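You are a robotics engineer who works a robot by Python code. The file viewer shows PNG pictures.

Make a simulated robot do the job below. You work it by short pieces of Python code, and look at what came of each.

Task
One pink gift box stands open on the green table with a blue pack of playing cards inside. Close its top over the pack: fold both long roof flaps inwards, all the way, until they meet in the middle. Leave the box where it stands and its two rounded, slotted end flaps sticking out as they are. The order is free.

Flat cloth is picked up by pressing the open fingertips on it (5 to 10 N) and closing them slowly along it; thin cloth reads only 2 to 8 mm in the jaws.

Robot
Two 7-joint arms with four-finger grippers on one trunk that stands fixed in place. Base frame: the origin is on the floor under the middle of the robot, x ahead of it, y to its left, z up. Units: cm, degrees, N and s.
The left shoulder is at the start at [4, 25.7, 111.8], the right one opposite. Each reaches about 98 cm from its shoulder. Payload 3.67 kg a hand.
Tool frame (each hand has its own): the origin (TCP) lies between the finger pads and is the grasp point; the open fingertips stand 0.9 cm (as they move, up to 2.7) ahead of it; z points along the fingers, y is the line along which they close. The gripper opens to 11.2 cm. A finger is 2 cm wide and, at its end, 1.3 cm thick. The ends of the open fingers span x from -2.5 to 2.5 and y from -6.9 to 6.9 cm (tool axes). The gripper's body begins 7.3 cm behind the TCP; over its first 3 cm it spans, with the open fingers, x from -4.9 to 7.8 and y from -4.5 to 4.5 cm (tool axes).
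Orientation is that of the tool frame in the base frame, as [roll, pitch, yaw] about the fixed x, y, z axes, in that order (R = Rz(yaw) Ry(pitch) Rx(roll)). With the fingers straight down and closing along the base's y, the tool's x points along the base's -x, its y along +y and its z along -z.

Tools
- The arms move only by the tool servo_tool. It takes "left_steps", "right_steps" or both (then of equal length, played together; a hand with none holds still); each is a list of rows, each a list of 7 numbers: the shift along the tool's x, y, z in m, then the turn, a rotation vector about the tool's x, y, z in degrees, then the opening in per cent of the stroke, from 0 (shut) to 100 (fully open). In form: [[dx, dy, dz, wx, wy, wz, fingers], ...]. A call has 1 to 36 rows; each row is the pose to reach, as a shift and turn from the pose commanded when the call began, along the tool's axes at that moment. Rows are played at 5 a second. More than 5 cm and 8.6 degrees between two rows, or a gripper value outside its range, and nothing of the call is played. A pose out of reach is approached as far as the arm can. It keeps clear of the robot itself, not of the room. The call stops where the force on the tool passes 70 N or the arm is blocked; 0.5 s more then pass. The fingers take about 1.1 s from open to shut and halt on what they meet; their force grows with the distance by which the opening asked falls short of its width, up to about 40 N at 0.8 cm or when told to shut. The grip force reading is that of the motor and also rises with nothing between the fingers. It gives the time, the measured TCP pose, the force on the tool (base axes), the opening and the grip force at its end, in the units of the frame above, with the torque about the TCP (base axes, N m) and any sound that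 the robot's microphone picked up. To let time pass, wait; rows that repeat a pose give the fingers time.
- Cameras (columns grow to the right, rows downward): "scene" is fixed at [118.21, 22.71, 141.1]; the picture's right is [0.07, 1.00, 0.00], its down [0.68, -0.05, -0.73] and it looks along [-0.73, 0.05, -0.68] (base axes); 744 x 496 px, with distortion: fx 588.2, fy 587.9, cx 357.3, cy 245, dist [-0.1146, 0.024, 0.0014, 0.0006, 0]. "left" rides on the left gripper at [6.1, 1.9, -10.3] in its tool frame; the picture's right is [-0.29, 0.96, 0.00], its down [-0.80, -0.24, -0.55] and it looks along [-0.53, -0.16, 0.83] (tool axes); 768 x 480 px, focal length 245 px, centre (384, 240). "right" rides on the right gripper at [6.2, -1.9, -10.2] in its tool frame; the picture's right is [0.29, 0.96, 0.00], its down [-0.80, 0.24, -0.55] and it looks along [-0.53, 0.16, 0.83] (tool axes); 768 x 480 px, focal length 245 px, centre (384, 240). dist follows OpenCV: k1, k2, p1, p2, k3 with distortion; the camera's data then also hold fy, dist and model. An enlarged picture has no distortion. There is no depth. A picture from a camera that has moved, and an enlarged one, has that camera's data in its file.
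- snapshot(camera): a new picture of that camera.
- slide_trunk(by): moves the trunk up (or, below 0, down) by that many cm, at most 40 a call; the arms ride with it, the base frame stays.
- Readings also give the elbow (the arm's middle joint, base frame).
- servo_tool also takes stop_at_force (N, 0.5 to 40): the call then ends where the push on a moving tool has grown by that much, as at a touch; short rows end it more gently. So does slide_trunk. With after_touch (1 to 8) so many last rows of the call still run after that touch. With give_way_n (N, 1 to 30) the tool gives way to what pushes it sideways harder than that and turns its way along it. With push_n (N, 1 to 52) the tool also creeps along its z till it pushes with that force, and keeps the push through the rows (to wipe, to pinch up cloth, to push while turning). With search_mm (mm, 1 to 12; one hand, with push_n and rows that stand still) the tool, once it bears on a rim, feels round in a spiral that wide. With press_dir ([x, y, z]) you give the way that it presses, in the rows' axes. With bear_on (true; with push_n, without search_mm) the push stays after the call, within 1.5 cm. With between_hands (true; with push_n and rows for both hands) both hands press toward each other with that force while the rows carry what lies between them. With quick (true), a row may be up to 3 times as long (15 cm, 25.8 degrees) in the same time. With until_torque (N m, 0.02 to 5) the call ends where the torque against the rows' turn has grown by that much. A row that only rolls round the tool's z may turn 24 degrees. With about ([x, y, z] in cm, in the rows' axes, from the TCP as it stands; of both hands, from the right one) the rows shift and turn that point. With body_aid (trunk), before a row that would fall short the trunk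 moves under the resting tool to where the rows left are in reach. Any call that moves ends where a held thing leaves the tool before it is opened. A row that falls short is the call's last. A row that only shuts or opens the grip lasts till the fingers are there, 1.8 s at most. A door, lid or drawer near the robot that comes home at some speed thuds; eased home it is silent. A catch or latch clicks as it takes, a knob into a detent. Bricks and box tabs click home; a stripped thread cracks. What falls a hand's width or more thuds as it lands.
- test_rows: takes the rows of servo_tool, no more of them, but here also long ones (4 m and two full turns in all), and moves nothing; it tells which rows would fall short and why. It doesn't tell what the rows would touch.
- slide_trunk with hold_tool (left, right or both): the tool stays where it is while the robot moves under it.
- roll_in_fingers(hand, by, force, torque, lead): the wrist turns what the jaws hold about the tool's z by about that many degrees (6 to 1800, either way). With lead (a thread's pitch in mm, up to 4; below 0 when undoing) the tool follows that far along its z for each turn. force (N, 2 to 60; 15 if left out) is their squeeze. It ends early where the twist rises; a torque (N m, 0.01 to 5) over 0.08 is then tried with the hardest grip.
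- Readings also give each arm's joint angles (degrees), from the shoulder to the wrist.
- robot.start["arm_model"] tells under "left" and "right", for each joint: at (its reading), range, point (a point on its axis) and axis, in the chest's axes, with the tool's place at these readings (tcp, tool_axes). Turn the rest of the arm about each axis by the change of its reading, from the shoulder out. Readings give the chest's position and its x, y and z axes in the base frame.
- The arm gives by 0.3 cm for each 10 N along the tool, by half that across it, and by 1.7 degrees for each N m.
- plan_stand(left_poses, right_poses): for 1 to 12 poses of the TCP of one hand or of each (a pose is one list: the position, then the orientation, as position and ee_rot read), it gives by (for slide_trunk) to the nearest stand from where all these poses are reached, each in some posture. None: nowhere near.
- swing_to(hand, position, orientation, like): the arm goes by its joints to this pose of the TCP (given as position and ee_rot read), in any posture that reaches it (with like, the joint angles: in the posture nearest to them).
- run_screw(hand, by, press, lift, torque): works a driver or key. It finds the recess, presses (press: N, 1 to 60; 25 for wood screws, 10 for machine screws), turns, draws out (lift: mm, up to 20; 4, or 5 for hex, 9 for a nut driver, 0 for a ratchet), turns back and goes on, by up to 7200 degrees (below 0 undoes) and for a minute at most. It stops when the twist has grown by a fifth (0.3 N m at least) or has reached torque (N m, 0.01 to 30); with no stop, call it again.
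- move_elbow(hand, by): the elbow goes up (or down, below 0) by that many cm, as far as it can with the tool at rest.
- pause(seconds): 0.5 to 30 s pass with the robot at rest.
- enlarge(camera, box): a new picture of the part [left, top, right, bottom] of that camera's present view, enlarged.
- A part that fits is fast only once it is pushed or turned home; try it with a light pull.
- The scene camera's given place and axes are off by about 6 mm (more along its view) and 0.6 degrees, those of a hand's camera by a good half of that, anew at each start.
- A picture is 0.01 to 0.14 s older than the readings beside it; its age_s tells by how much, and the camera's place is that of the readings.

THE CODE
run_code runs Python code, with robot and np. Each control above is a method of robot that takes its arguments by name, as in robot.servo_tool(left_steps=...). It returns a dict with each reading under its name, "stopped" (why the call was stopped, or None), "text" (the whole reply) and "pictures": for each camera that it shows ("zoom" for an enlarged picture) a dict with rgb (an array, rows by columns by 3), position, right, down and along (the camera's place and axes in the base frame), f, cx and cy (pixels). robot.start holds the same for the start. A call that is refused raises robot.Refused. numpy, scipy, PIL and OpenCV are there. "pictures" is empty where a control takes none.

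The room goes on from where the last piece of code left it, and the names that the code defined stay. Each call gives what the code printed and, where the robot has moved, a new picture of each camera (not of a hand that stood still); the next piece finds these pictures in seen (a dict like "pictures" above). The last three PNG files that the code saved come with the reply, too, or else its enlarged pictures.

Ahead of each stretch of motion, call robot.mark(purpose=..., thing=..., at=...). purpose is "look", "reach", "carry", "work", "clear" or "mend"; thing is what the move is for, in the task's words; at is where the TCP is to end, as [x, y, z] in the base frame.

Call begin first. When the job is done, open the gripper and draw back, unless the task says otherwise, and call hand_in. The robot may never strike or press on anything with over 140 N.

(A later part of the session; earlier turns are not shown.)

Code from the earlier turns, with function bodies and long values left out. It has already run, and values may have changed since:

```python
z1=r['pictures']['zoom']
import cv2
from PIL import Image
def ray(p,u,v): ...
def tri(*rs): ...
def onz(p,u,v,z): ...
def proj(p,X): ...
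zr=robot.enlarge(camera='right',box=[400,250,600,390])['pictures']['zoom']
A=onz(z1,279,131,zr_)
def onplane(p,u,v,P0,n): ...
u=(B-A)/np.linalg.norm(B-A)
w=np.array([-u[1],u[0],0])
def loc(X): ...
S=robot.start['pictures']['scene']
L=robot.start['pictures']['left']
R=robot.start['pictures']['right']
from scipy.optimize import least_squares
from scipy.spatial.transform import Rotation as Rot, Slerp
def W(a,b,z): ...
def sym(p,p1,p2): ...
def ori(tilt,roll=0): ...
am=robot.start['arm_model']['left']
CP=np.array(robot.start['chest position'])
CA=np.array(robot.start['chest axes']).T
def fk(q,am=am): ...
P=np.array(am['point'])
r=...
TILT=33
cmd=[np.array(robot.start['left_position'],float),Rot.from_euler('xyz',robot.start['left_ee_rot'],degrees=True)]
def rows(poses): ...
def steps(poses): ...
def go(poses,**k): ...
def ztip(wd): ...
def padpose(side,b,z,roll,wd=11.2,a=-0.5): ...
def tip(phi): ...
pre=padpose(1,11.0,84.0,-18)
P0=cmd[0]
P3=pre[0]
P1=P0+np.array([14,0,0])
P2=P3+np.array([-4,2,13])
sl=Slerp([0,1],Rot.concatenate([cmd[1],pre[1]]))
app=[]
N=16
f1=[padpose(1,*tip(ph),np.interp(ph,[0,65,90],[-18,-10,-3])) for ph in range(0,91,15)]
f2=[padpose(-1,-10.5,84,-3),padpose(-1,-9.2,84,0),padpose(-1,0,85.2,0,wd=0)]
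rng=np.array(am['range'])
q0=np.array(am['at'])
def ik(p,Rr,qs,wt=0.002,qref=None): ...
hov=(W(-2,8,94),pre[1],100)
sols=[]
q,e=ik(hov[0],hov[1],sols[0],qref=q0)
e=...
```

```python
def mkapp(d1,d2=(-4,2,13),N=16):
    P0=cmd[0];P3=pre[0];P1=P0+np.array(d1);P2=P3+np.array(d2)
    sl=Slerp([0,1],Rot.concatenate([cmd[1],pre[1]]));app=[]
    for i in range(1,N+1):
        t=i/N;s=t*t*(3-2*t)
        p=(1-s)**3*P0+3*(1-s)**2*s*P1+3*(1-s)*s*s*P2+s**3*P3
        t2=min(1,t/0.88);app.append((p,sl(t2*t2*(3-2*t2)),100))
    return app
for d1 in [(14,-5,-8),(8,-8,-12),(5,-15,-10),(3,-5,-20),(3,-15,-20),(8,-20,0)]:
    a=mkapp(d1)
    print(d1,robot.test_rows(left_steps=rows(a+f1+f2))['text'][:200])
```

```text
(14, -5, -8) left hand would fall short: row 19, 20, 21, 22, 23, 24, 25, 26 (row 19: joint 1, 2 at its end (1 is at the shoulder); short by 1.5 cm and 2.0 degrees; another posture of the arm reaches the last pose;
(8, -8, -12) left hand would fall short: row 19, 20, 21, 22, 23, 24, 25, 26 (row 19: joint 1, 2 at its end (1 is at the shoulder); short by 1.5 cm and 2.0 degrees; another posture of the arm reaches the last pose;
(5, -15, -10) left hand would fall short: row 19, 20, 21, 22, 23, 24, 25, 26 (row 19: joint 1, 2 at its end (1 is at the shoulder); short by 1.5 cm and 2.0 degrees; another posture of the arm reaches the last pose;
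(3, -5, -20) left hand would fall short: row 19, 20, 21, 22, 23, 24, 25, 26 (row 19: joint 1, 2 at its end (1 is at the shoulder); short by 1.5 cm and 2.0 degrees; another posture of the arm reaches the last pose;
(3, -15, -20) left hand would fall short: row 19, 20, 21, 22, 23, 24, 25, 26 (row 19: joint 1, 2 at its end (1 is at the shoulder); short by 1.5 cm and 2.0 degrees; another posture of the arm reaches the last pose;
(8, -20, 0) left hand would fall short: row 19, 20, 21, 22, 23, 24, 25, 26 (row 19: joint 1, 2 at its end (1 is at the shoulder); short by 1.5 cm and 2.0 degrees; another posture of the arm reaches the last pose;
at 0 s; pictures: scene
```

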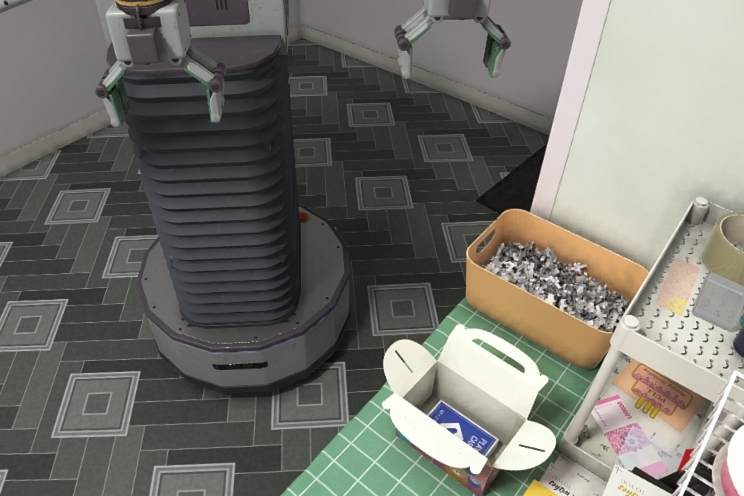

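```python
p0,R0_,_=fk(q0);q=q0.copy()
for ze in range(118,95,-2):
    def f(q):
        pp,RR,pts=fk(q)
        return np.r_[pp-p0,(Rot.from_matrix(RR@R0_.T)).as_rotvec(degrees=True)*.5,pts[3][2]-ze]
    s=least_squares(f,q);q=s.x;print(ze,q.round(0),fk(q)[2][3].round(0),round(s.cost,3))
```

```text
118 [   3.   98.   15.  121.  107. -101.   34.] [  7.  60. 118.] 0.0
116 [  -9.   95.   28.  121.  105. -104.   35.] [  8.  60. 116.] 0.0
114 [ -52.   93.   73.  121.  103. -107.   35.] [  8.  61. 114.] 0.0
112 [-118.   94.  141.  121.  100. -110.   36.] [  9.  61. 112.] 0.0
110 [-137.   97.  161.  121.   98. -113.   37.] [ 10.  60. 110.] 0.0
108 [-143.  101.  169.  121.   96. -117.   37.] [ 11.  60. 108.] 0.0
106 [-146.  105.  173.  121.   94. -120.   38.] [ 12.  60. 106.] 0.0
104 [-147.  109.  176.  121.   92. -124.   38.] [ 13.  59. 104.] 0.0
102 [-148.  113.  179.  121.   89. -128.   38.] [ 14.  58. 102.] 0.0
100 [-148.  117.  181.  121.   86. -132.   38.] [ 15.  57. 100.] 0.0
98 [-147.  122.  183.  121.   83. -136.   37.] [17. 55. 98.] 0.0
96 [-147.  127.  184.  121.   79. -140.   36.] [18. 54. 96.] 0.0
at 0 s; pictures: none, as the robot has not moved
```

```python
edge=np.array([46.3,54.0])
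sl=Slerp([0,1],Rot.concatenate([cmd[1],pre[1]]))
for pm,fr in [((50,40,103),.25),((55,39,102),.4),((60,39,100),.6),((60,39,100),1.0),((65,39,98),1.0),((68,40,97),1.0)]:
  for qs in ([30,70,-10,110,80,-100,50],[50,70,-30,110,80,-100,50],[70,70,-55,110,80,-90,50]):
    q,e=ik(np.array(pm,float),sl(fr),np.array(qs,float))
    T=[fk(q0+(q-q0)*t) for t in np.linspace(0,1,15)]
    print(pm,fr,q.round(0),round(e,2),'ymax tcp',round(max(t[0][1] for t in T),1),'wr',round(max(t[2][5][1] for t in T),1),'edge',round(min(np.linalg.norm(t[0][:2]-edge) for t in T),1),round(min(np.linalg.norm(t[2][5][:2]-edge) for t in T),1),'zmin',round(min(t[0][2] for t in T),1),'elb',T[-1][2][3].round(0))
```

```text
(50, 40, 103) 0.25 [  46.   66.  -19.  114.   79. -115.   45.] 0.0 ymax tcp 44.0 wr 44.6 edge 10.2 10.2 zmin 102.4 elb [ 17.  57. 103.]
(50, 40, 103) 0.25 [  53.   72.  -30.  114.   84. -109.   46.] 0.0 ymax tcp 43.9 wr 44.6 edge 10.4 10.2 zmin 102.3 elb [ 16.  59. 107.]
(50, 40, 103) 0.25 [  73.   78.  -53.  114.   89. -102.   47.] 0.0 ymax tcp 43.7 wr 44.9 edge 10.6 10.0 zmin 102.2 elb [ 14.  59. 111.]
(55, 39, 102) 0.4 [  48.   60.  -22.  111.   69. -112.   50.] 0.0 ymax tcp 44.8 wr 45.3 edge 9.2 9.2 zmin 101.1 elb [ 20.  55. 102.]
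(55, 39, 102) 0.4 [  55.   66.  -33.  111.   75. -106.   52.] 0.0 ymax tcp 44.5 wr 45.3 edge 9.5 9.2 zmin 101.1 elb [ 19.  57. 105.]
(55, 39, 102) 0.4 [ 72.  73. -54. 111.  82. -98.  54.] 0.0 ymax tcp 44.1 wr 45.5 edge 9.9 9.1 zmin 100.9 elb [ 17.  58. 110.]
(60, 39, 100) 0.6 [  47.   56.  -25.  108.   59. -104.   57.] 0.0 ymax tcp 45.6 wr 45.9 edge 8.5 8.4 zmin 99.2 elb [ 21.  54. 100.]
(60, 39, 100) 0.6 [ 54.  63. -35. 108.  65. -99.  60.] 0.0 ymax tcp 45.3 wr 45.8 edge 8.8 8.5 zmin 99.2 elb [ 20.  56. 104.]
(60, 39, 100) 0.6 [ 71.  69. -56. 108.  72. -91.  63.] 0.0 ymax tcp 44.9 wr 45.9 edge 9.2 8.4 zmin 99.0 elb [ 19.  58. 109.]
(60, 39, 100) 1.0 [ 38.  58. -21. 118.  44. -98.  80.] 0.0 ymax tcp 45.1 wr 43.5 edge 9.1 11.2 zmin 98.7 elb [19. 55. 98.]
(60, 39, 100) 1.0 [ 46.  66. -32. 118.  50. -92.  85.] 0.0 ymax tcp 45.0 wr 43.5 edge 9.1 11.3 zmin 98.8 elb [ 18.  57. 103.]
(60, 39, 100) 1.0 [ 66.  73. -55. 118.  57. -85.  90.] 0.0 ymax tcp 44.9 wr 43.7 edge 9.2 11.1 zmin 98.7 elb [ 17.  58. 108.]
(65, 39, 98) 1.0 [ 43.  52. -26. 109.  40. -95.  77.] 0.0 ymax tcp 46.6 wr 45.4 edge 8.0 8.8 zmin 96.9 elb [22. 53. 97.]
(65, 39, 98) 1.0 [ 50.  59. -36. 109.  46. -90.  81.] 0.0 ymax tcp 46.4 wr 45.3 edge 8.1 8.9 zmin 96.9 elb [ 21.  55. 101.]
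(65, 39, 98) 1.0 [ 66.  66. -57. 109.  53. -83.  88.] 0.0 ymax tcp 46.0 wr 45.4 edge 8.3 8.9 zmin 96.7 elb [ 20.  57. 107.]
(68, 40, 97) 1.0 [ 45.  50. -28. 102.  38. -92.  74.] 0.0 ymax tcp 47.9 wr 46.9 edge 7.5 7.2 zmin 96.1 elb [23. 51. 97.]
(68, 40, 97) 1.0 [ 52.  56. -38. 102.  44. -88.  79.] 0.0 ymax tcp 47.6 wr 46.8 edge 7.6 7.3 zmin 96.0 elb [ 22.  54. 101.]
(68, 40, 97) 1.0 [ 66.  63. -57. 102.  52. -81.  85.] 0.0 ymax tcp 47.0 wr 46.7 edge 7.9 7.3 zmin 95.7 elb [ 22.  56. 106.]
at 0 s; pictures: none, as the robot has not moved
```

```python
def flat(r): o,d=r;o=o.copy();d=d.copy();o[2]=0;d[2]=0;return o,d/np.linalg.norm(d)
print(tri(flat(ray(S,533,205)),flat(ray(S,583,5)),flat(ray(L,478,5)),flat(ray(R,755,12))))
edge=tri(flat(ray(S,533,205)),flat(ray(S,583,5)),flat(ray(L,478,5)),flat(ray(R,755,12)))[0][:2]
def dwall(X):
    d=X[:2]-edge;a=max(0,d@u[:2]);return np.linalg.norm(d-a*u[:2])
for pm,fr in [((56,36,102),.6),((58,35,101),.7),((60,36,100),.8),((62,36,100),.85)]:
    q,e=ik(np.array(pm,float),sl(fr),np.array([62,68,-48,112,65,-90,70.]))
    T=[fk(q0+(q-q0)*t) for t in np.linspace(0,1,15)]
    print(pm,fr,q.round(0),round(e,2),'knuckle',round(min(dwall(t[0]+t[1]@np.array([x,8,-4])) for t in T for x in(-3,3)),1),'wrist',round(min(dwall(t[2][5]) for t in T),1),'ymax',round(max(t[0][1] for t in T),1),'wr end',T[-1][2][5].round(0))
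```

```text
(array([22.2 , 66.72,  0.  ]), [0.67, 0.89, 6.21, 7.33])
(56, 36, 102) 0.6 [ 65.  69. -46. 116.  73. -97.  68.] 0.0 knuckle 23.0 wrist 30.0 ymax 43.5 wr end [ 48.  35. 122.]
(58, 35, 101) 0.7 [ 64.  67. -47. 115.  67. -95.  74.] 0.0 knuckle 23.0 wrist 30.1 ymax 43.7 wr end [ 48.  33. 121.]
(60, 36, 100) 0.8 [ 62.  66. -48. 114.  62. -92.  78.] 0.0 knuckle 23.0 wrist 30.1 ymax 44.3 wr end [ 49.  33. 119.]
(62, 36, 100) 0.85 [ 63.  64. -49. 112.  58. -91.  80.] 0.0 knuckle 23.0 wrist 30.0 ymax 44.7 wr end [ 51.  33. 119.]
at 0 s; pictures: none, as the robot has not moved
```

```python
for z in (0,70,100):
    print(z,onz(L,478,5,z),onz(L,425,100,z),onz(R,755,12,z),onz(R,520,131,z),onz(R,503,131,z))
for z in (0,60,72,80,100,110):
    print('scene',z,onz(S,533,205,z),onz(S,583,5,z))
print(tri(flat(ray(S,533,205)),flat(ray(L,478,5))) if 0 else '')
for P_,px in[(S,(533,205)),(S,(583,5)),(L,(478,5)),(L,(430,95)),(R,(755,12)),(R,(520,131))]:
    print(flat(ray(P_,*px)))
robot.enlarge(camera='left',box=[380,0,768,260]);robot.enlarge(camera='right',box=[470,0,768,260])
```

```text
0 [25.   79.65  0.  ] [47.54 56.73  0.  ] [-10.11 118.53  -0.  ] [46.12 63.22  0.  ] [48.23 56.23  0.  ]
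70 [31.35 57.21 70.  ] [40.04 48.37 70.  ] [23.47 46.69 70.  ] [45.1  25.41 70.  ] [45.91 22.72 70.  ]
100 [ 34.06  47.59 100.  ] [ 36.83  44.78 100.  ] [ 37.87  15.89 100.  ] [ 44.66   9.21 100.  ] [ 44.91   8.37 100.  ]
scene 0 [-51.17 101.65   0.  ] [-259.65  199.78    0.  ]
scene 60 [20.85 68.08 60.  ] [-98.97 124.49  60.  ]
scene 72 [35.26 61.37 72.  ] [-66.84 109.43  72.  ]
scene 80 [44.86 56.89 80.  ] [-45.41  99.39  80.  ]
scene 100 [ 68.87  45.7  100.  ] [  8.15  74.29 100.  ]
scene 110 [ 80.88  40.11 110.  ] [ 34.93  61.74 110.  ]

(array([118.21,  22.71,   0.  ]), array([-0.90639247,  0.42243662,  0.        ]))
(array([118.21,  22.71,   0.  ]), array([-0.90550185,  0.42434231,  0.        ]))
(array([35.33, 43.11,  0.  ]), array([-0.27194341,  0.96231324,  0.        ]))
(array([35.33, 43.11,  0.  ]), array([0.57157389, 0.8205506 , 0.        ]))
(array([44.46,  1.79,  0.  ]), array([-0.4234751 ,  0.90590774,  0.        ]))
(array([44.46,  1.79,  0.  ]), array([0.02709427, 0.99963288, 0.        ]))
at 0 s; pictures: 063_zoom.png, 064_zoom.png
```

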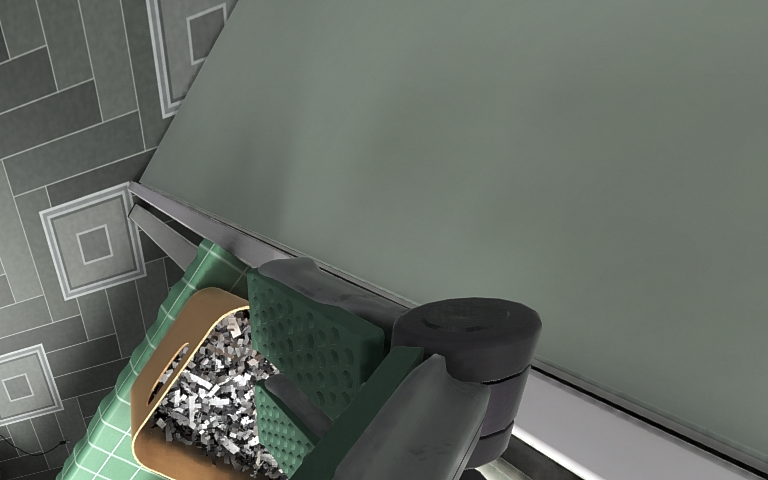

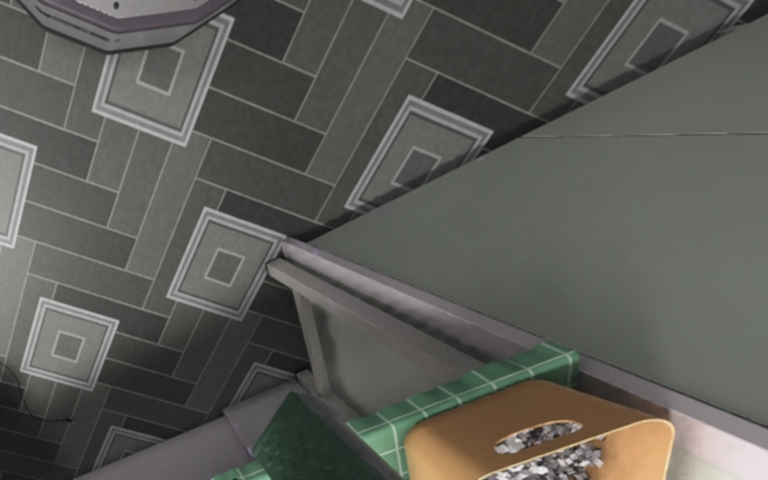

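```python
edge=np.array([47.3,55.7])
def dwall(X):
    d=X[:2]-edge;return np.hypot(min(0,d@u[:2]),min(0,d@w[:2]))
for pm,fr in [((54,36,102),.6),((56,36,102),.7),((58,35,101),.8),((60,36,100),.8),((62,36,100),.85)]:
    q,e=ik(np.array(pm,float),sl(fr),np.array([62,68,-48,112,65,-90,70.]))
    T=[fk(q0+(q-q0)*t) for t in np.linspace(0,1,15)]
    print(pm,fr,q.round(0),round(e,2),'knuckle',[round(float(min(dwall(t[0]+t[1]@np.array([x,7.5,-4])) for x in(-2.5,2.5))),1) for t in T[::2]],'wrist',round(min(dwall(t[2][5]) for t in T),1),'forearm',round(min(dwall(t[2][5]*s+t[2][3]*(1-s)) for t in T for s in np.linspace(0,1,11)),1))
```

```text
(54, 36, 102) 0.6 [ 64.  72. -45. 119.  74. -96.  70.] 0.0 knuckle [7.9, 6.5, 5.7, 5.5, 5.9, 7.4, 9.8, 12.7] wrist 13.7 forearm 13.7
(56, 36, 102) 0.7 [ 63.  71. -46. 118.  70. -95.  74.] 0.0 knuckle [7.9, 6.3, 5.4, 5.0, 5.6, 7.3, 10.0, 13.4] wrist 13.5 forearm 13.5
(58, 35, 101) 0.8 [ 63.  68. -47. 118.  63. -94.  81.] 0.0 knuckle [7.9, 6.1, 5.1, 4.7, 5.6, 7.9, 11.2, 15.0] wrist 13.3 forearm 13.3
(60, 36, 100) 0.8 [ 62.  66. -48. 114.  62. -92.  78.] 0.0 knuckle [7.9, 5.8, 4.4, 3.8, 4.8, 7.4, 11.0, 15.1] wrist 12.4 forearm 12.4
(62, 36, 100) 0.85 [ 63.  64. -49. 112.  58. -91.  80.] 0.0 knuckle [7.9, 5.5, 3.9, 3.3, 4.6, 7.6, 11.6, 16.2] wrist 11.8 forearm 11.8
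at 0 s; pictures: none, as the robot has not moved
```

```python
pm=np.array([57,35,102.]);Rm=sl(0.6)
q,e=ik(pm,Rm,np.array([62,68,-48,112,65,-90,70.]))
T=[fk(q0+(q-q0)*t) for t in np.linspace(0,1,15)]
cl=min(dwall(t[0]+t[1]@np.array([x,7.5,-4])) for x in(-2.5,2.5) for t in T);print(q.round(0),cl);assert cl>4.8
robot.mark(purpose='reach',thing='left long roof flap of the gift box',at=[float(x) for x in pre[0]])
r=robot.swing_to(hand='left',position=[float(x) for x in pm],orientation=[float(x) for x in Rm.as_euler('xyz',degrees=True)],like=[float(x) for x in q])
print(r['text'])
cmd[0],cmd[1]=pm,Rm
app=mkapp((8,1,-1),(-4,1,12),N=12)
print(steps(app))
for p,Rr,g in app:
    print(loc(p),loc(p+Rr.apply([2.5,5.6,.9])),loc(p+Rr.apply([2.5,-5.6,.9])),loc(p+Rr.apply([7.8,4.5,-7.3])))
print(robot.test_rows(left_steps=rows(app+f1+f2))['text'])
```

```text
[ 65.  67. -47. 114.  71. -98.  69.] 4.5596842952201415
Traceback (most recent call last):
  File "code14", line 5, in <module>
    cl=min(dwall(t[0]+t[1]@np.array([x,7.5,-4])) for x in(-2.5,2.5) for t in T);print(q.round(0),cl);assert cl>4.8
                                                                                                            ^^^^^^
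AssertionError
at 0 s; pictures: none, as the robot has not moved
```

```python
pm=np.array([54,36,102.]);Rm=sl(0.6)
q,e=ik(pm,Rm,np.array([62,68,-48,112,65,-90,70.]))
robot.mark(purpose='reach',thing='left long roof flap of the gift box',at=[float(x) for x in pre[0]])
r=robot.swing_to(hand='left',position=[float(x) for x in pm],orientation=[float(x) for x in Rm.as_euler('xyz',degrees=True)],like=[float(x) for x in q])
print(r['text'])
cmd[0],cmd[1]=pm,Rm
app=mkapp((8,1,-1),(-4,1,12),N=13)
print(steps(app))
for p,Rr,g in app:
    print(loc(p),loc(p+Rr.apply([2.5,5.6,.9])),loc(p+Rr.apply([2.5,-5.6,.9])),loc(p+Rr.apply([7.8,4.5,-7.3])))
print(robot.test_rows(left_steps=rows(app+f1+f2))['text'])
```

```text
clock: 5.0
left_position: [53.93, 36.09, 101.99]
left_ee_rot: [-171.5, 21.1, -149.3]
left_force: [-0.2, -0.1, 0.1]
left_torque: [0.03, 0.05, -0.01]
left_gripper_width: 11.21
left_grasp_force: 0.0
left_joint angles: [61.8, 72.1, -42.6, 120.0, 74.4, -97.3, 69.5]
left_elbow: [16.34, 58.27, 107.58]
right_position: [50.56, 3.54, 103.52]
right_ee_rot: [-179.9, -0.1, 180.0]
right_force: [0.1, -0.3, -0.4]
right_torque: [0.04, -0.03, 0.0]
right_gripper_width: 11.19
right_grasp_force: 0.2
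right_joint angles: [91.1, 16.9, -72.2, 93.5, -87.9, 108.0, -103.0]
right_elbow: [38.56, -32.66, 113.26]
trunk travel left (down, up): [-23.8, 27.6]
chest position: [0.64, 0.15, 111.78]
chest axes: [[1.0, 0.0, -0.0045], [0.0, 1.0, -0.0017], [0.0045, 0.0017, 1.0]]
(np.float64(3.773871487063047), np.float64(3.2263268955111544))
[-20.74  18.51 101.95] [-21.14  24.16  99.43] [-24.29  13.53 100.97] [-28.86  26.13 105.19]
[-19.77  17.82 101.78] [-20.26  23.43  99.19] [-23.21  12.75 100.83] [-28.07  25.31 104.85]
[-18.15  16.78 101.46] [-18.77  22.32  98.76] [-21.43  11.59 100.55] [-26.72  24.07 104.26]
[-15.91  15.48 100.91] [-16.68  20.93  98.07] [-18.97  10.15 100.06] [-24.8   22.5  103.38]
[-13.16  14.01 100.05] [-14.1   19.35  97.05] [-15.98   8.54  99.28] [-22.39  20.7  102.15]
[-10.14  12.47  98.8 ] [-11.24  17.68  95.64] [-12.69   6.86  98.12] [-19.69  18.8  100.52]
[-7.12 10.94 97.11] [-8.38 16.02 93.79] [-9.42  5.21 96.54] [-16.98  16.89  98.46]
[-4.42  9.51 95.02] [-5.81 14.45 91.55] [-6.48  3.68 94.54] [-14.53  15.09  96.03]
[-2.27  8.23 92.63] [-3.76 13.06 89.03] [-4.11  2.33 92.24] [-12.57  13.49  93.35]
[-0.76  7.18 90.17] [-2.33 11.9  86.48] [-2.46  1.22 89.85] [-11.2   12.19  90.69]
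[ 0.13  6.37 87.96] [-1.47 11.05 84.22] [-1.49  0.4  87.67] [-10.38  11.25  88.36]
[ 0.55  5.87 86.37] [-1.06 10.54 82.63] [-1.06 -0.11 86.09] [-9.97 10.73 86.76]
[ 0.67  5.69 85.77] [-0.94 10.36 82.03] [-0.94 -0.29 85.49] [-9.85 10.55 86.16]
every row is in reach
at 5 s; pictures: scene, left
```

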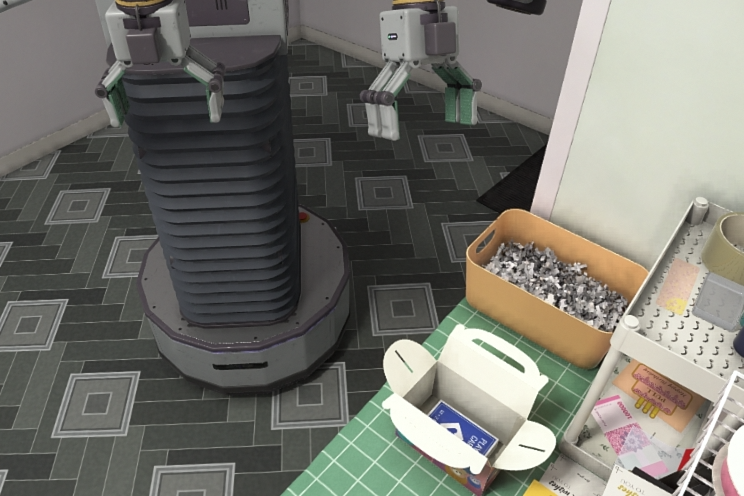

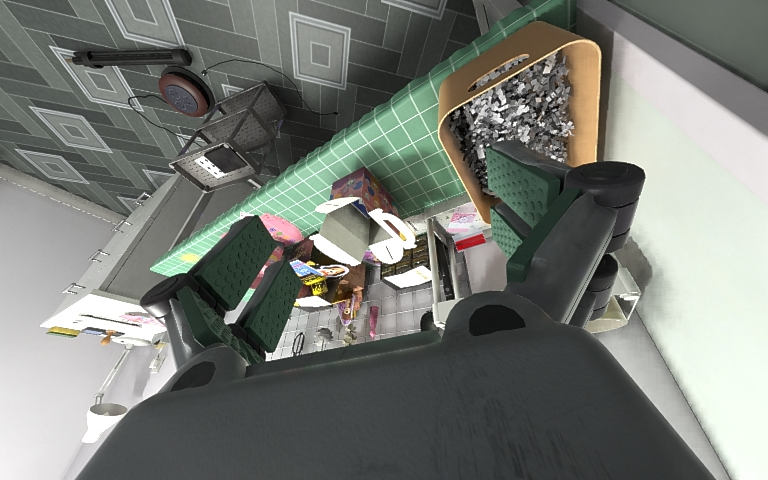

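```python
def model(ph_p=0,ph_m=0,off=(0,0)):
    segs=[];Wd=lambda a,b,z:W(a+off[0],b+off[1],z)
    for z in (72,80):
        c=[Wd(-6.5,3.9,z),Wd(6.5,3.9,z),Wd(6.5,-3.9,z),Wd(-6.5,-3.9,z)]
        segs+=[(c[i],c[(i+1)%4]) for i in range(4)]
    for s,ph in((1,ph_p),(-1,ph_m)):
        an=np.radians(22-ph);cb,cz=3.9+4.15*np.sin(an),80+4.15*np.cos(an);tb,tz=tip(ph)
        segs+=[(Wd(-6.2,s*cb,cz),Wd(6.2,s*cb,cz)),(Wd(-1.5,s*tb,tz),Wd(1.5,s*tb,tz))]
        segs+=[(Wd(e*6.5,s*3.9,80),Wd(e*6.2,s*cb,cz)) for e in(-1,1)]
    return segs
def overlay(p,segs,name):
    im=np.ascontiguousarray(p['rgb']).copy()
    for a,b in segs:
        pa,pb=proj(p,np.array([a,b]));cv2.line(im,tuple(int(x) for x in pa),tuple(int(x) for x in pb),(255,0,0),1,cv2.LINE_AA)
    Image.fromarray(im).save(name)
zl2=robot.enlarge(camera='left',box=[260,155,480,295])['pictures']['zoom']
overlay(zl2,model(),'o1.png');overlay(z1,model(),'o2.png')
```

```text
at 5 s; pictures: o1.png, o2.png
```

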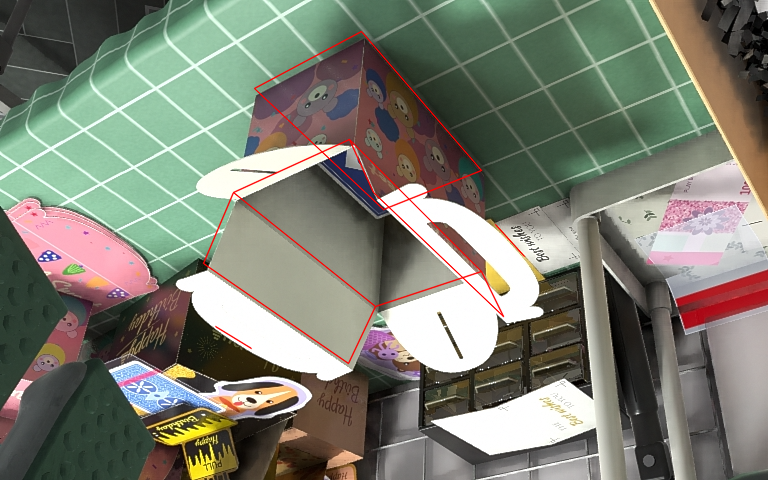

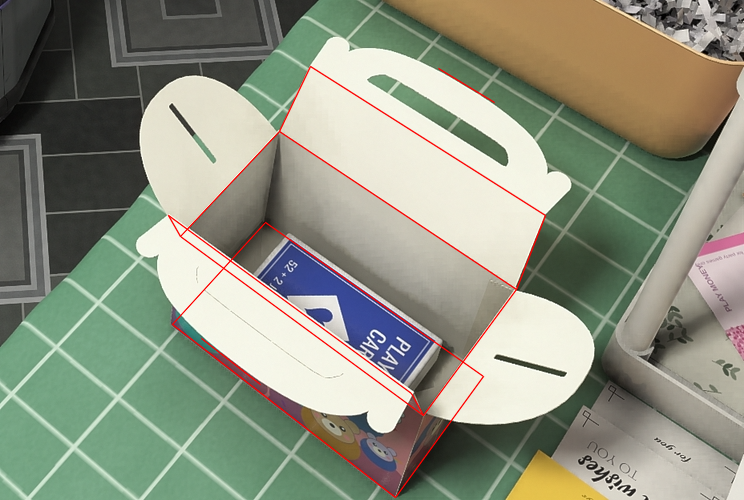

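```python
r=go(app)
print(seen.keys() if 'seen' in globals() else '')
zs=robot.enlarge(camera='scene',box=[360,290,580,496])['pictures']['zoom']
Lp=r['pictures']['left']
overlay(Lp,model(),'o1.png');Image.fromarray(zs['rgb']).save('o2.png')
```

```text
clock: 8.0
left_position: [78.6, 42.07, 85.67]
left_ee_rot: [-158.9, 31.1, -123.9]
left_force: [0.5, -0.5, -0.1]
left_torque: [0.0, 0.02, 0.0]
left_gripper_width: 11.21
left_grasp_force: 0.0
left_joint angles: [59.3, 46.6, -53.6, 76.4, 41.7, -69.1, 75.0]
left_elbow: [27.51, 49.5, 100.39]
right_position: [50.55, 3.54, 103.52]
right_ee_rot: [-179.9, -0.1, 180.0]
right_force: [0.4, 0.2, 0.6]
right_torque: [-0.02, 0.02, 0.0]
right_gripper_width: 11.19
right_grasp_force: 0.0
right_joint angles: [91.1, 16.9, -72.2, 93.7, -87.9, 108.0, -102.8]
right_elbow: [38.56, -32.66, 113.26]
left joints allow a turn about the tool's z of: [260.0, -150.0]
trunk travel left (down, up): [-23.8, 27.6]
chest position: [0.58, 0.2, 111.75]
chest axes: [[1.0, 0.0, -0.0053], [0.0, 1.0, -0.0016], [0.0053, 0.0016, 1.0]]
aim [78.62 42.08 85.77] [-158.8   31.2 -123.7]
dict_keys(['scene', 'right', 'left'])
Traceback (most recent call last):
  File "code17", line 5, in <module>
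    Lp=r['pictures']['left']
       ~~~~~~~~~~~~~^^^^^^^^
KeyError: 'left'
at 8 s; pictures: scene, left, 070_zoom.png
```

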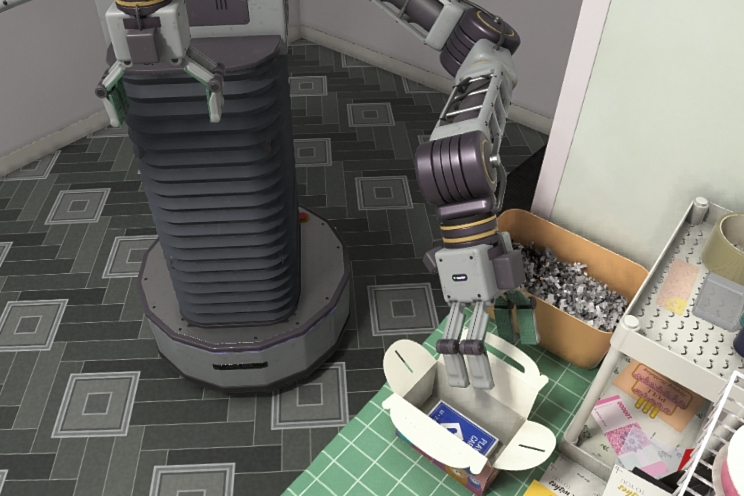

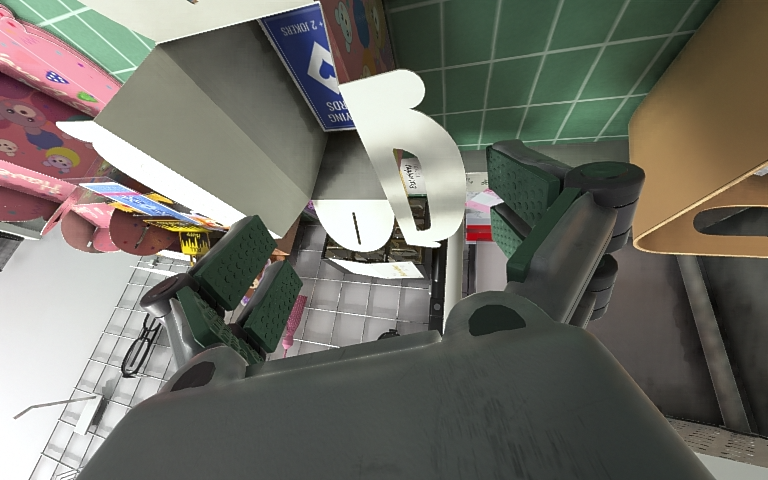

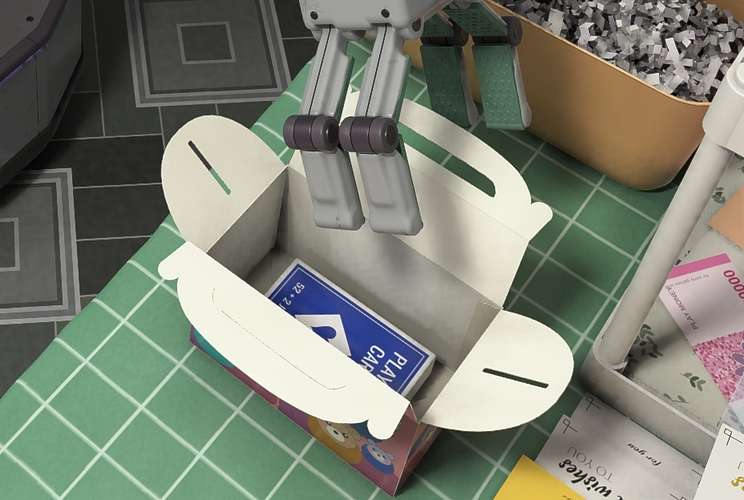

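```python
Lp=seen['left']
def fingers(wd=11.2):
    s=[]
    for sd in(-1,1):
        for x0,x1 in((-2.5,-.5),(.5,2.5)):
            s.append((cmd[0]+cmd[1].apply([x0,sd*wd/2,ztip(wd)]),cmd[0]+cmd[1].apply([x1,sd*wd/2,ztip(wd)])))
    return s
overlay(Lp,model()+fingers(),'o1.png');overlay(zs,model()+fingers(),'o2.png')
for n,a,b in[('crA',(311,67),(339,85)),('C',(424,416),(311,200)),('crD',(168,215),(93,120)),('slotF',(566,374),(360,244)),('slotF0',(496,357),(354,213)),('notchA',(348,52),(410,107))]:
    X=tri(ray(z1,*a),ray(Lp,*b));print(n,loc(X[0]),X[1])
print('D',loc(onplane(Lp,157,43,A,u)))
```

```text
crA [-6.01  5.62 83.85] [0.25, 0.25]
C [ 6.68 -3.74 80.05] [0.24, 0.24]
crD [-5.99 -5.39 83.86] [0.22, 0.22]
slotF [10.39  0.24 82.69] [0.17, 0.17]
slotF0 [ 7.67  0.21 80.76] [0.24, 0.24]
notchA [-5.19  7.49 83.99] [0.25, 0.25]
D [-6.53 -2.25 81.1 ]
at 8 s; pictures: o1.png, o2.png
```

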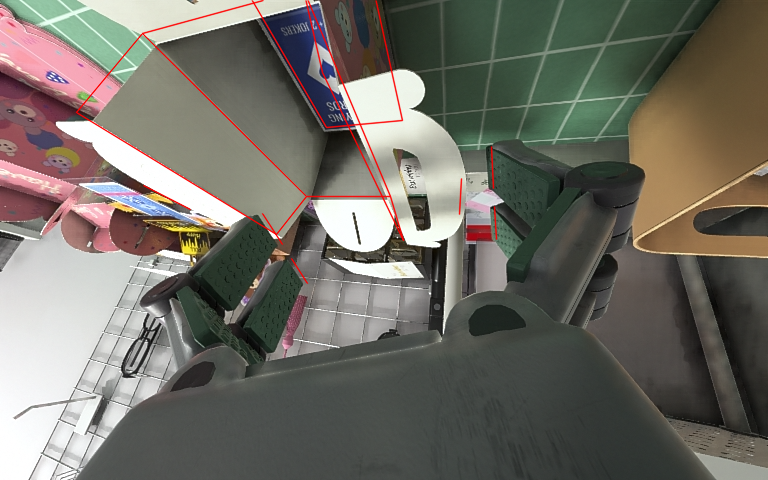

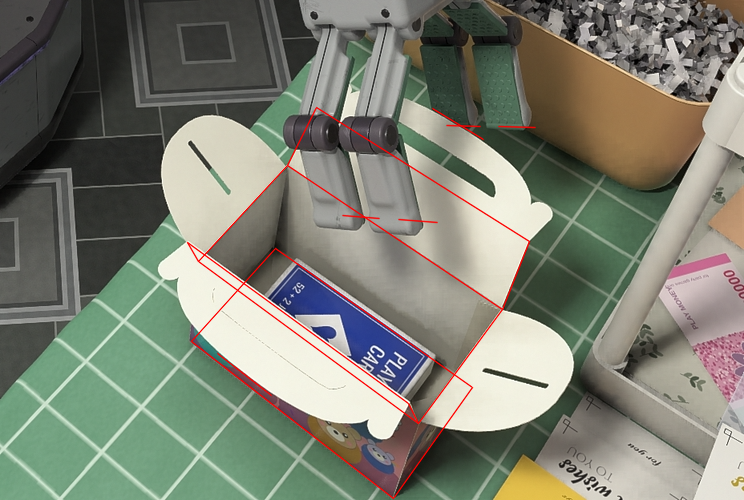

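```python
OW=0.25
def rollf(ph): return np.interp(ph,[0,65,90,110],[-18,-10,-3,-2])
def P1(ph):
    b,z=tip(ph);return padpose(1,b+OW,z,rollf(ph),a=-0.3)
ps=[padpose(1,10.4,83.8,-18),padpose(1,9.7,83.9,-18)]+[P1(ph) for ph in (4,10,16,22,28,34,40,46,52,56)]
robot.mark(purpose='work',thing='left long roof flap of the gift box',at=[float(x) for x in P1(90)[0]])
r=go(ps)
def look(pp=0,pm=0,wd=11.2):
    global zs,Lp
    zs=robot.enlarge(camera='scene',box=[360,310,580,496])['pictures']['zoom']
    Lp=robot.snapshot(camera='left')['pictures']['left']
    overlay(Lp,model(pp,pm,(0.3,OW)),'o1.png');overlay(zs,model(pp,pm),'o2.png')
look(56)
```

```text
clock: 10.9
left_position: [83.96, 36.95, 87.75]
left_ee_rot: [-166.6, 32.2, -128.0]
left_force: [1.4, 0.7, 0.1]
left_torque: [0.04, 0.03, -0.04]
left_gripper_width: 11.21
left_grasp_force: 0.1
left_joint angles: [69.1, 31.5, -57.0, 58.4, 37.4, -74.6, 69.7]
left_elbow: [33.87, 41.75, 102.37]
right_position: [50.55, 3.56, 103.52]
right_ee_rot: [-179.9, -0.1, 180.0]
right_force: [-0.3, 0.3, -0.7]
right_torque: [-0.01, -0.02, 0.01]
right_gripper_width: 11.19
right_grasp_force: 0.0
right_joint angles: [91.1, 16.9, -72.3, 93.7, -87.9, 108.0, -102.8]
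right_elbow: [38.56, -32.66, 113.26]
left joints allow a turn about the tool's z of: [250.0, -140.0]
trunk travel left (down, up): [-23.8, 27.6]
chest position: [0.61, 0.16, 111.75]
chest axes: [[1.0, 0.0, -0.0056], [0.0, 1.0, -0.0013], [0.0056, 0.0013, 1.0]]
aim [84.   36.97 87.78] [-166.8   32.3 -128. ]
at 11 s; pictures: scene, left, o1.png, o2.png
```

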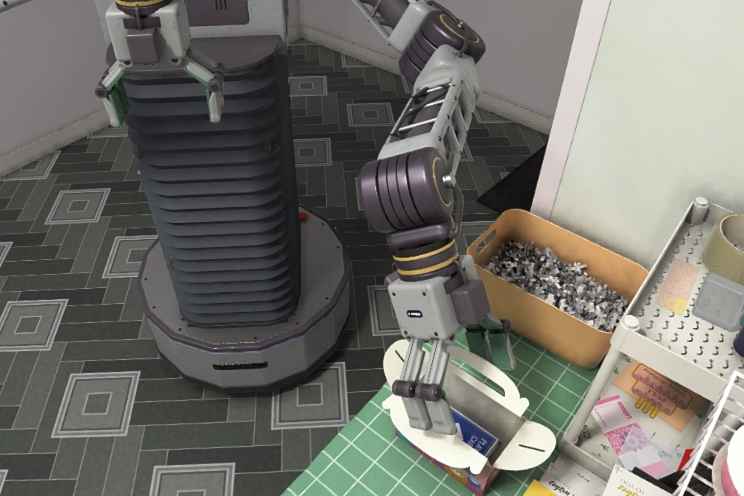

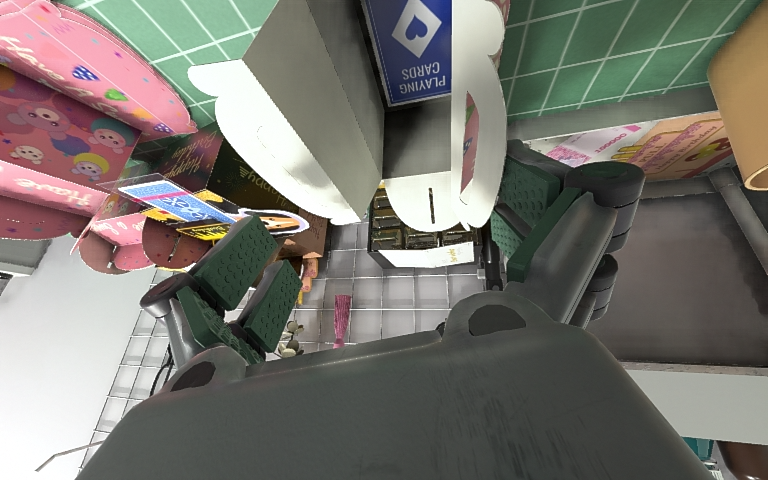

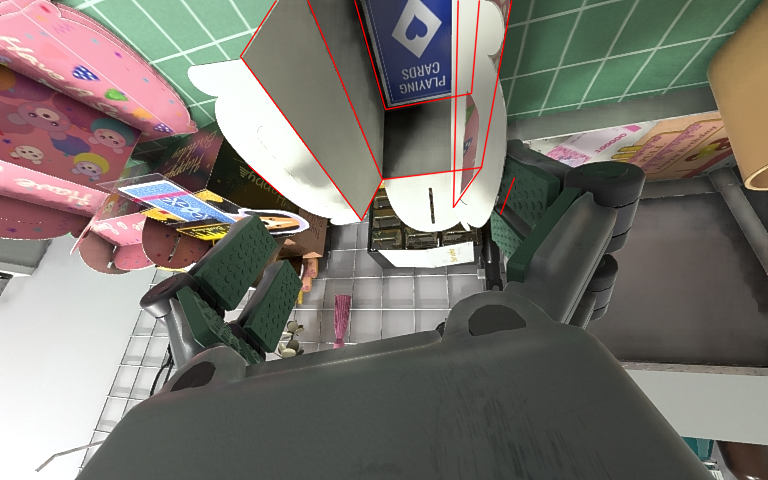

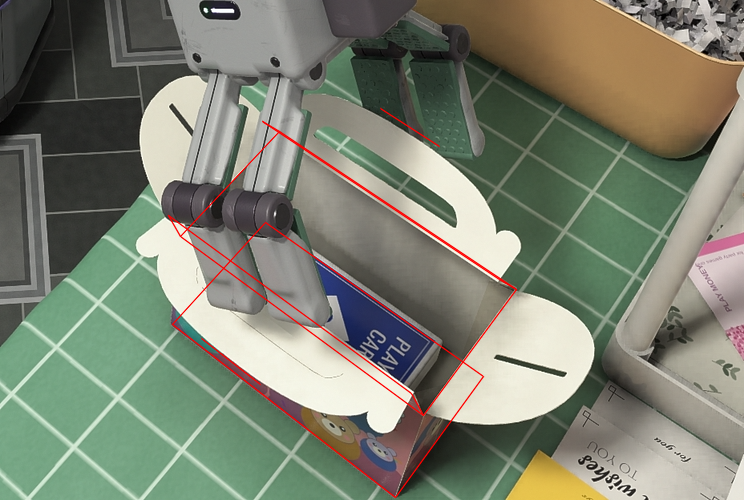

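```python
za=robot.enlarge(camera='scene',box=[420,325,560,440])['pictures']['zoom']
zb=robot.enlarge(camera='left',box=[330,0,620,250])['pictures']['zoom']
```

```text
at 11 s; pictures: 076_zoom.png, 077_zoom.png
```

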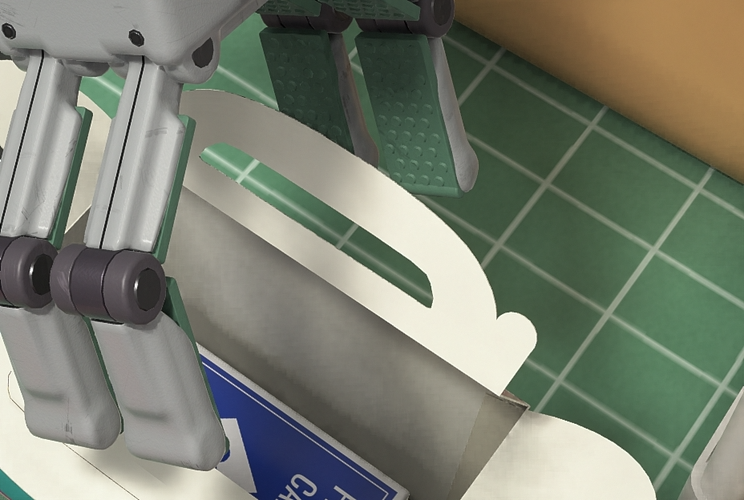

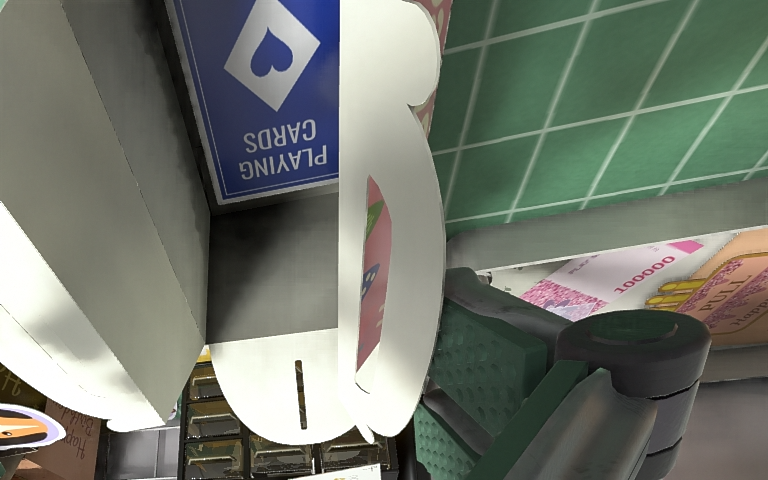

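```python
def atu(p,px,a,off=(0,0)):
    X=loc(onplane(p,*px,W(a+off[0],0,80),u));X[0]-=off[0];X[1]-=off[1];return X
print('crease',atu(za,(501,395),6.21),'notch',atu(za,(498,317),5.3),'hole',atu(za,(431,308),3.7),atu(za,(201,156),-3.7),'top',atu(za,(366,163),0))
o=(0.3,OW)
print('notch',atu(zb,(408,104),-5.3,o),'hole',atu(zb,(369,176),-3.7,o),atu(zb,(356,386),3.7,o))
print(tip(56),tip(60))
```

```text
crease [ 6.21  1.58 83.33] notch [ 5.3   2.32 85.2 ] hole [ 3.7   1.92 84.43] [-3.7   2.08 84.22] top [-0.    4.62 84.63]
notch [-5.3   2.23 85.14] hole [-3.7   1.86 84.42] [ 3.7   1.9  84.42]
(np.float64(3.504426488248336), np.float64(86.65825965225152)) (np.float64(3.0409333708276565), np.float64(86.61444665309521))
at 11 s; pictures: none, as the robot has not moved
```

```python
print('other box',loc(onz(zr,103,296,72)),loc(onz(zr,172,354,72)),loc(onz(zr,48,300,72)))
def cp(side,b,z,roll,wd=11.2,a=0.0):
    Rr=ori(TILT,roll);c=np.array([2.5,side*wd/2,ztip(wd)])
    return (W(a,b+OW,z)-Rr.apply(c),Rr,float(np.clip(wd/11.2*100,0,100)))
print(loc(cmd[0]+cmd[1].apply([2.5,5.6,.9])))
ps=[cp(1,b,z,ro,a=a) for b,z,ro,a in [(2.7,84.6,-11,-.7),(2.0,84.4,-10.5,-.5),(1.4,84.0,-10,-.3),(0.9,83.4,-9.5,-.1),(0.55,82.7,-9,0),(0.4,82.1,-8.5,0),(0.4,81.6,-8,0),(0.4,81.2,-8,0),(0.4,81.0,-8,0)]]
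t=robot.test_rows(left_steps=rows(ps))['text'];print(t);assert 'every row' in t
r=go(ps,stop_at_force=6)
look(93)
```

```text
other box [  4.99 -18.62  72.  ] [ 15.19 -16.68  72.  ] [  3.37 -22.76  72.  ]
[-0.74  3.35 84.62]
every row is in reach
clock: 14.2
left_position: [86.64, 35.47, 83.9]
left_ee_rot: [-170.6, 32.5, -130.0]
left_force: [-0.2, -0.1, 0.6]
left_torque: [0.02, -0.01, -0.04]
left_gripper_width: 11.21
left_grasp_force: 0.1
left_joint angles: [71.2, 22.2, -58.8, 42.8, 34.8, -70.1, 66.6]
left_elbow: [36.34, 36.61, 102.7]
right_position: [50.56, 3.54, 103.52]
right_ee_rot: [-179.9, -0.1, 180.0]
right_force: [0.2, -0.7, 0.2]
right_torque: [-0.02, 0.0, 0.01]
right_gripper_width: 11.19
right_grasp_force: 0.1
right_joint angles: [91.1, 16.8, -72.3, 93.7, -87.9, 108.0, -102.8]
right_elbow: [38.56, -32.66, 113.26]
left joints allow a turn about the tool's z of: [240.0, -110.0]
trunk travel left (down, up): [-23.8, 27.6]
chest position: [0.59, 0.04, 111.79]
chest axes: [[1.0, 0.0, -0.0058], [0.0, 1.0, -0.001], [0.0058, 0.001, 1.0]]
heard: thud
aim [86.55 35.46 83.87] [-170.5   32.6 -129.9]
at 14 s; pictures: scene, left, o1.png, o2.png
```

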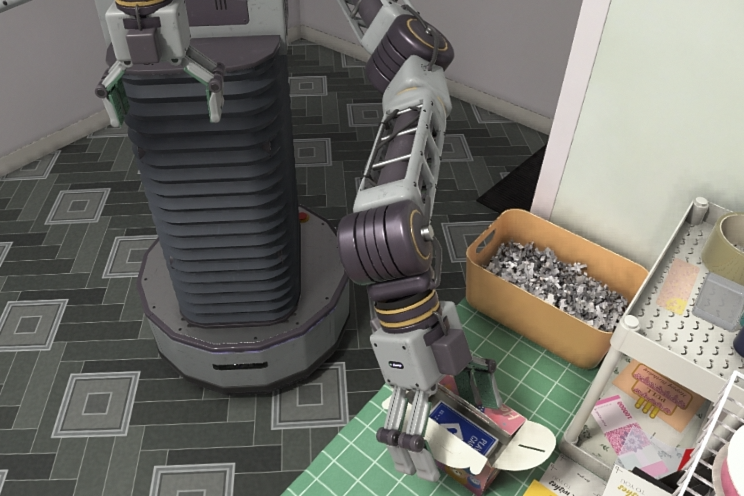

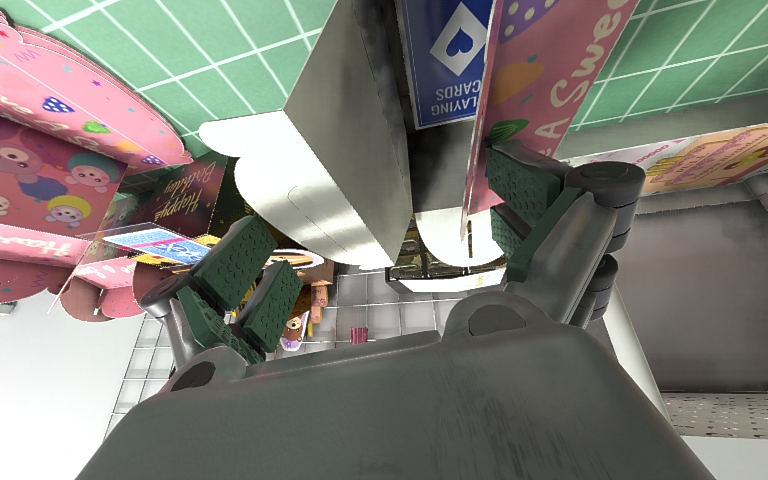

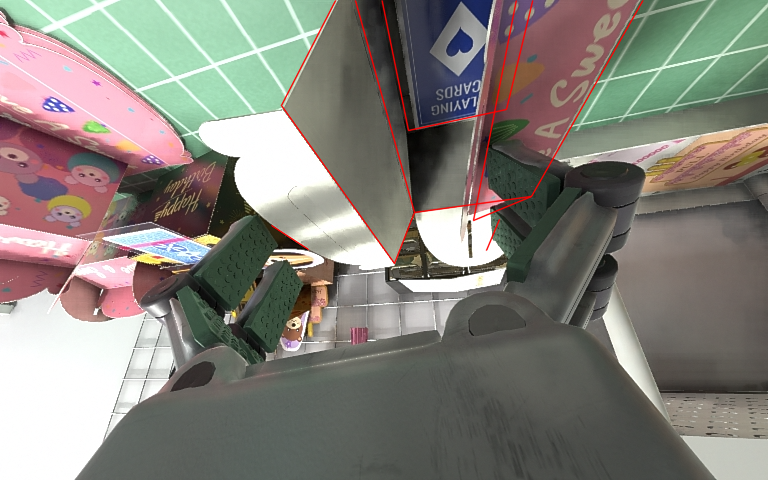

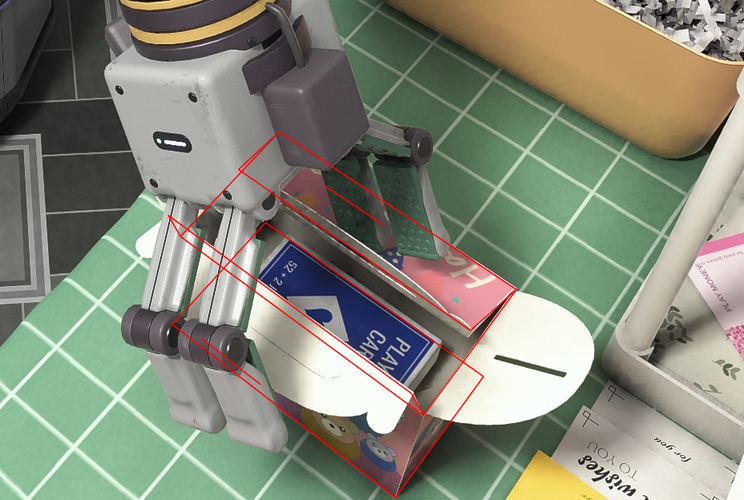

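```python
za=robot.enlarge(camera='scene',box=[420,365,560,480])['pictures']['zoom']
zb=robot.enlarge(camera='left',box=[380,110,600,280])['pictures']['zoom']
zc=robot.enlarge(camera='scene',box=[420,180,744,496])['pictures']['zoom']
```

```text
at 14 s; pictures: 083_zoom.png, 084_zoom.png, 085_zoom.png
```

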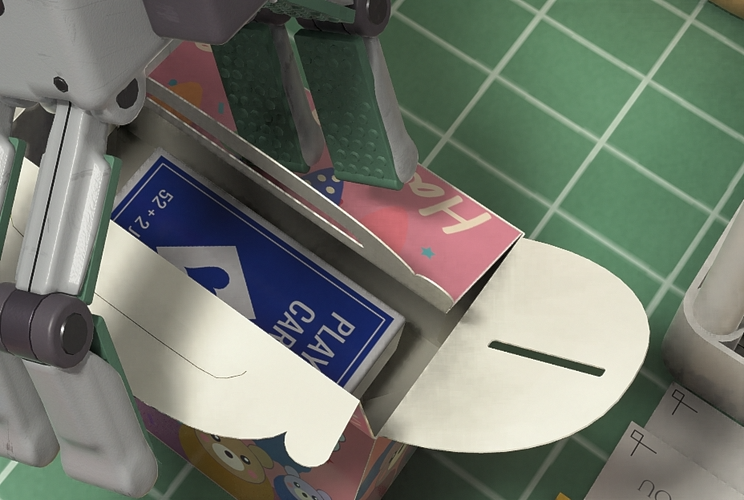

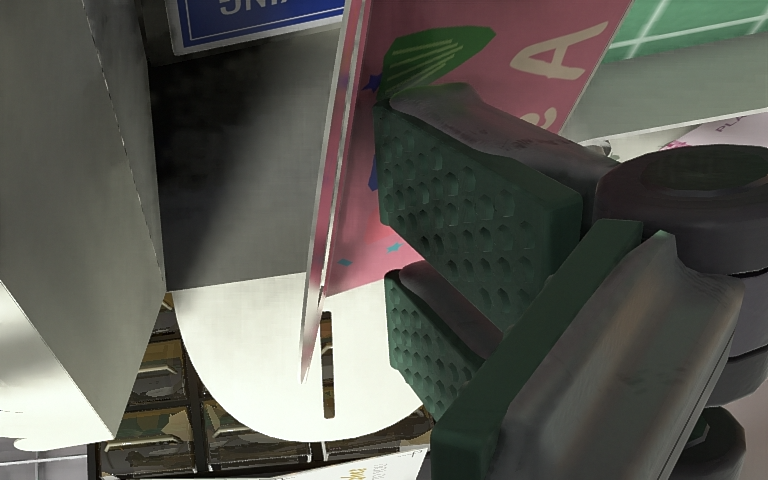

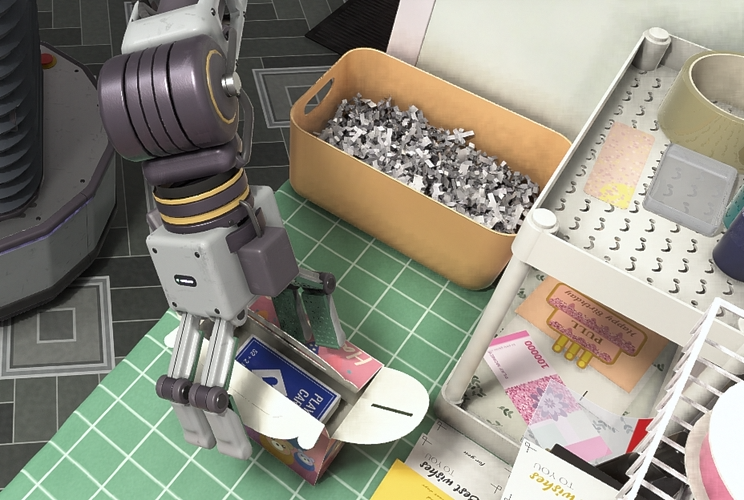

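```python
print('crease',atu(za,(446,314),6.21),'notch',atu(za,(413,272),5.3),'hole',atu(za,(364,246),3.7),'B',atu(za,(524,235),6.5))
print('crease L',atu(zb,(324,297),6.21,o),'C',atu(zb,(166,291),6.5,o))
X=tri(ray(za,446,314),ray(zb,323,297));print(loc(X[0]),X[1])
```

```text
crease [ 6.21 -0.18 80.95] notch [ 5.3  -1.13 83.32] hole [ 3.7  -0.58 82.09] B [ 6.5   3.82 80.14]
crease L [ 6.21 -0.26 80.92] C [ 6.5  -4.03 80.02]
[ 6.22 -0.14 81.02] [0.08, 0.08]
at 14 s; pictures: none, as the robot has not moved
```

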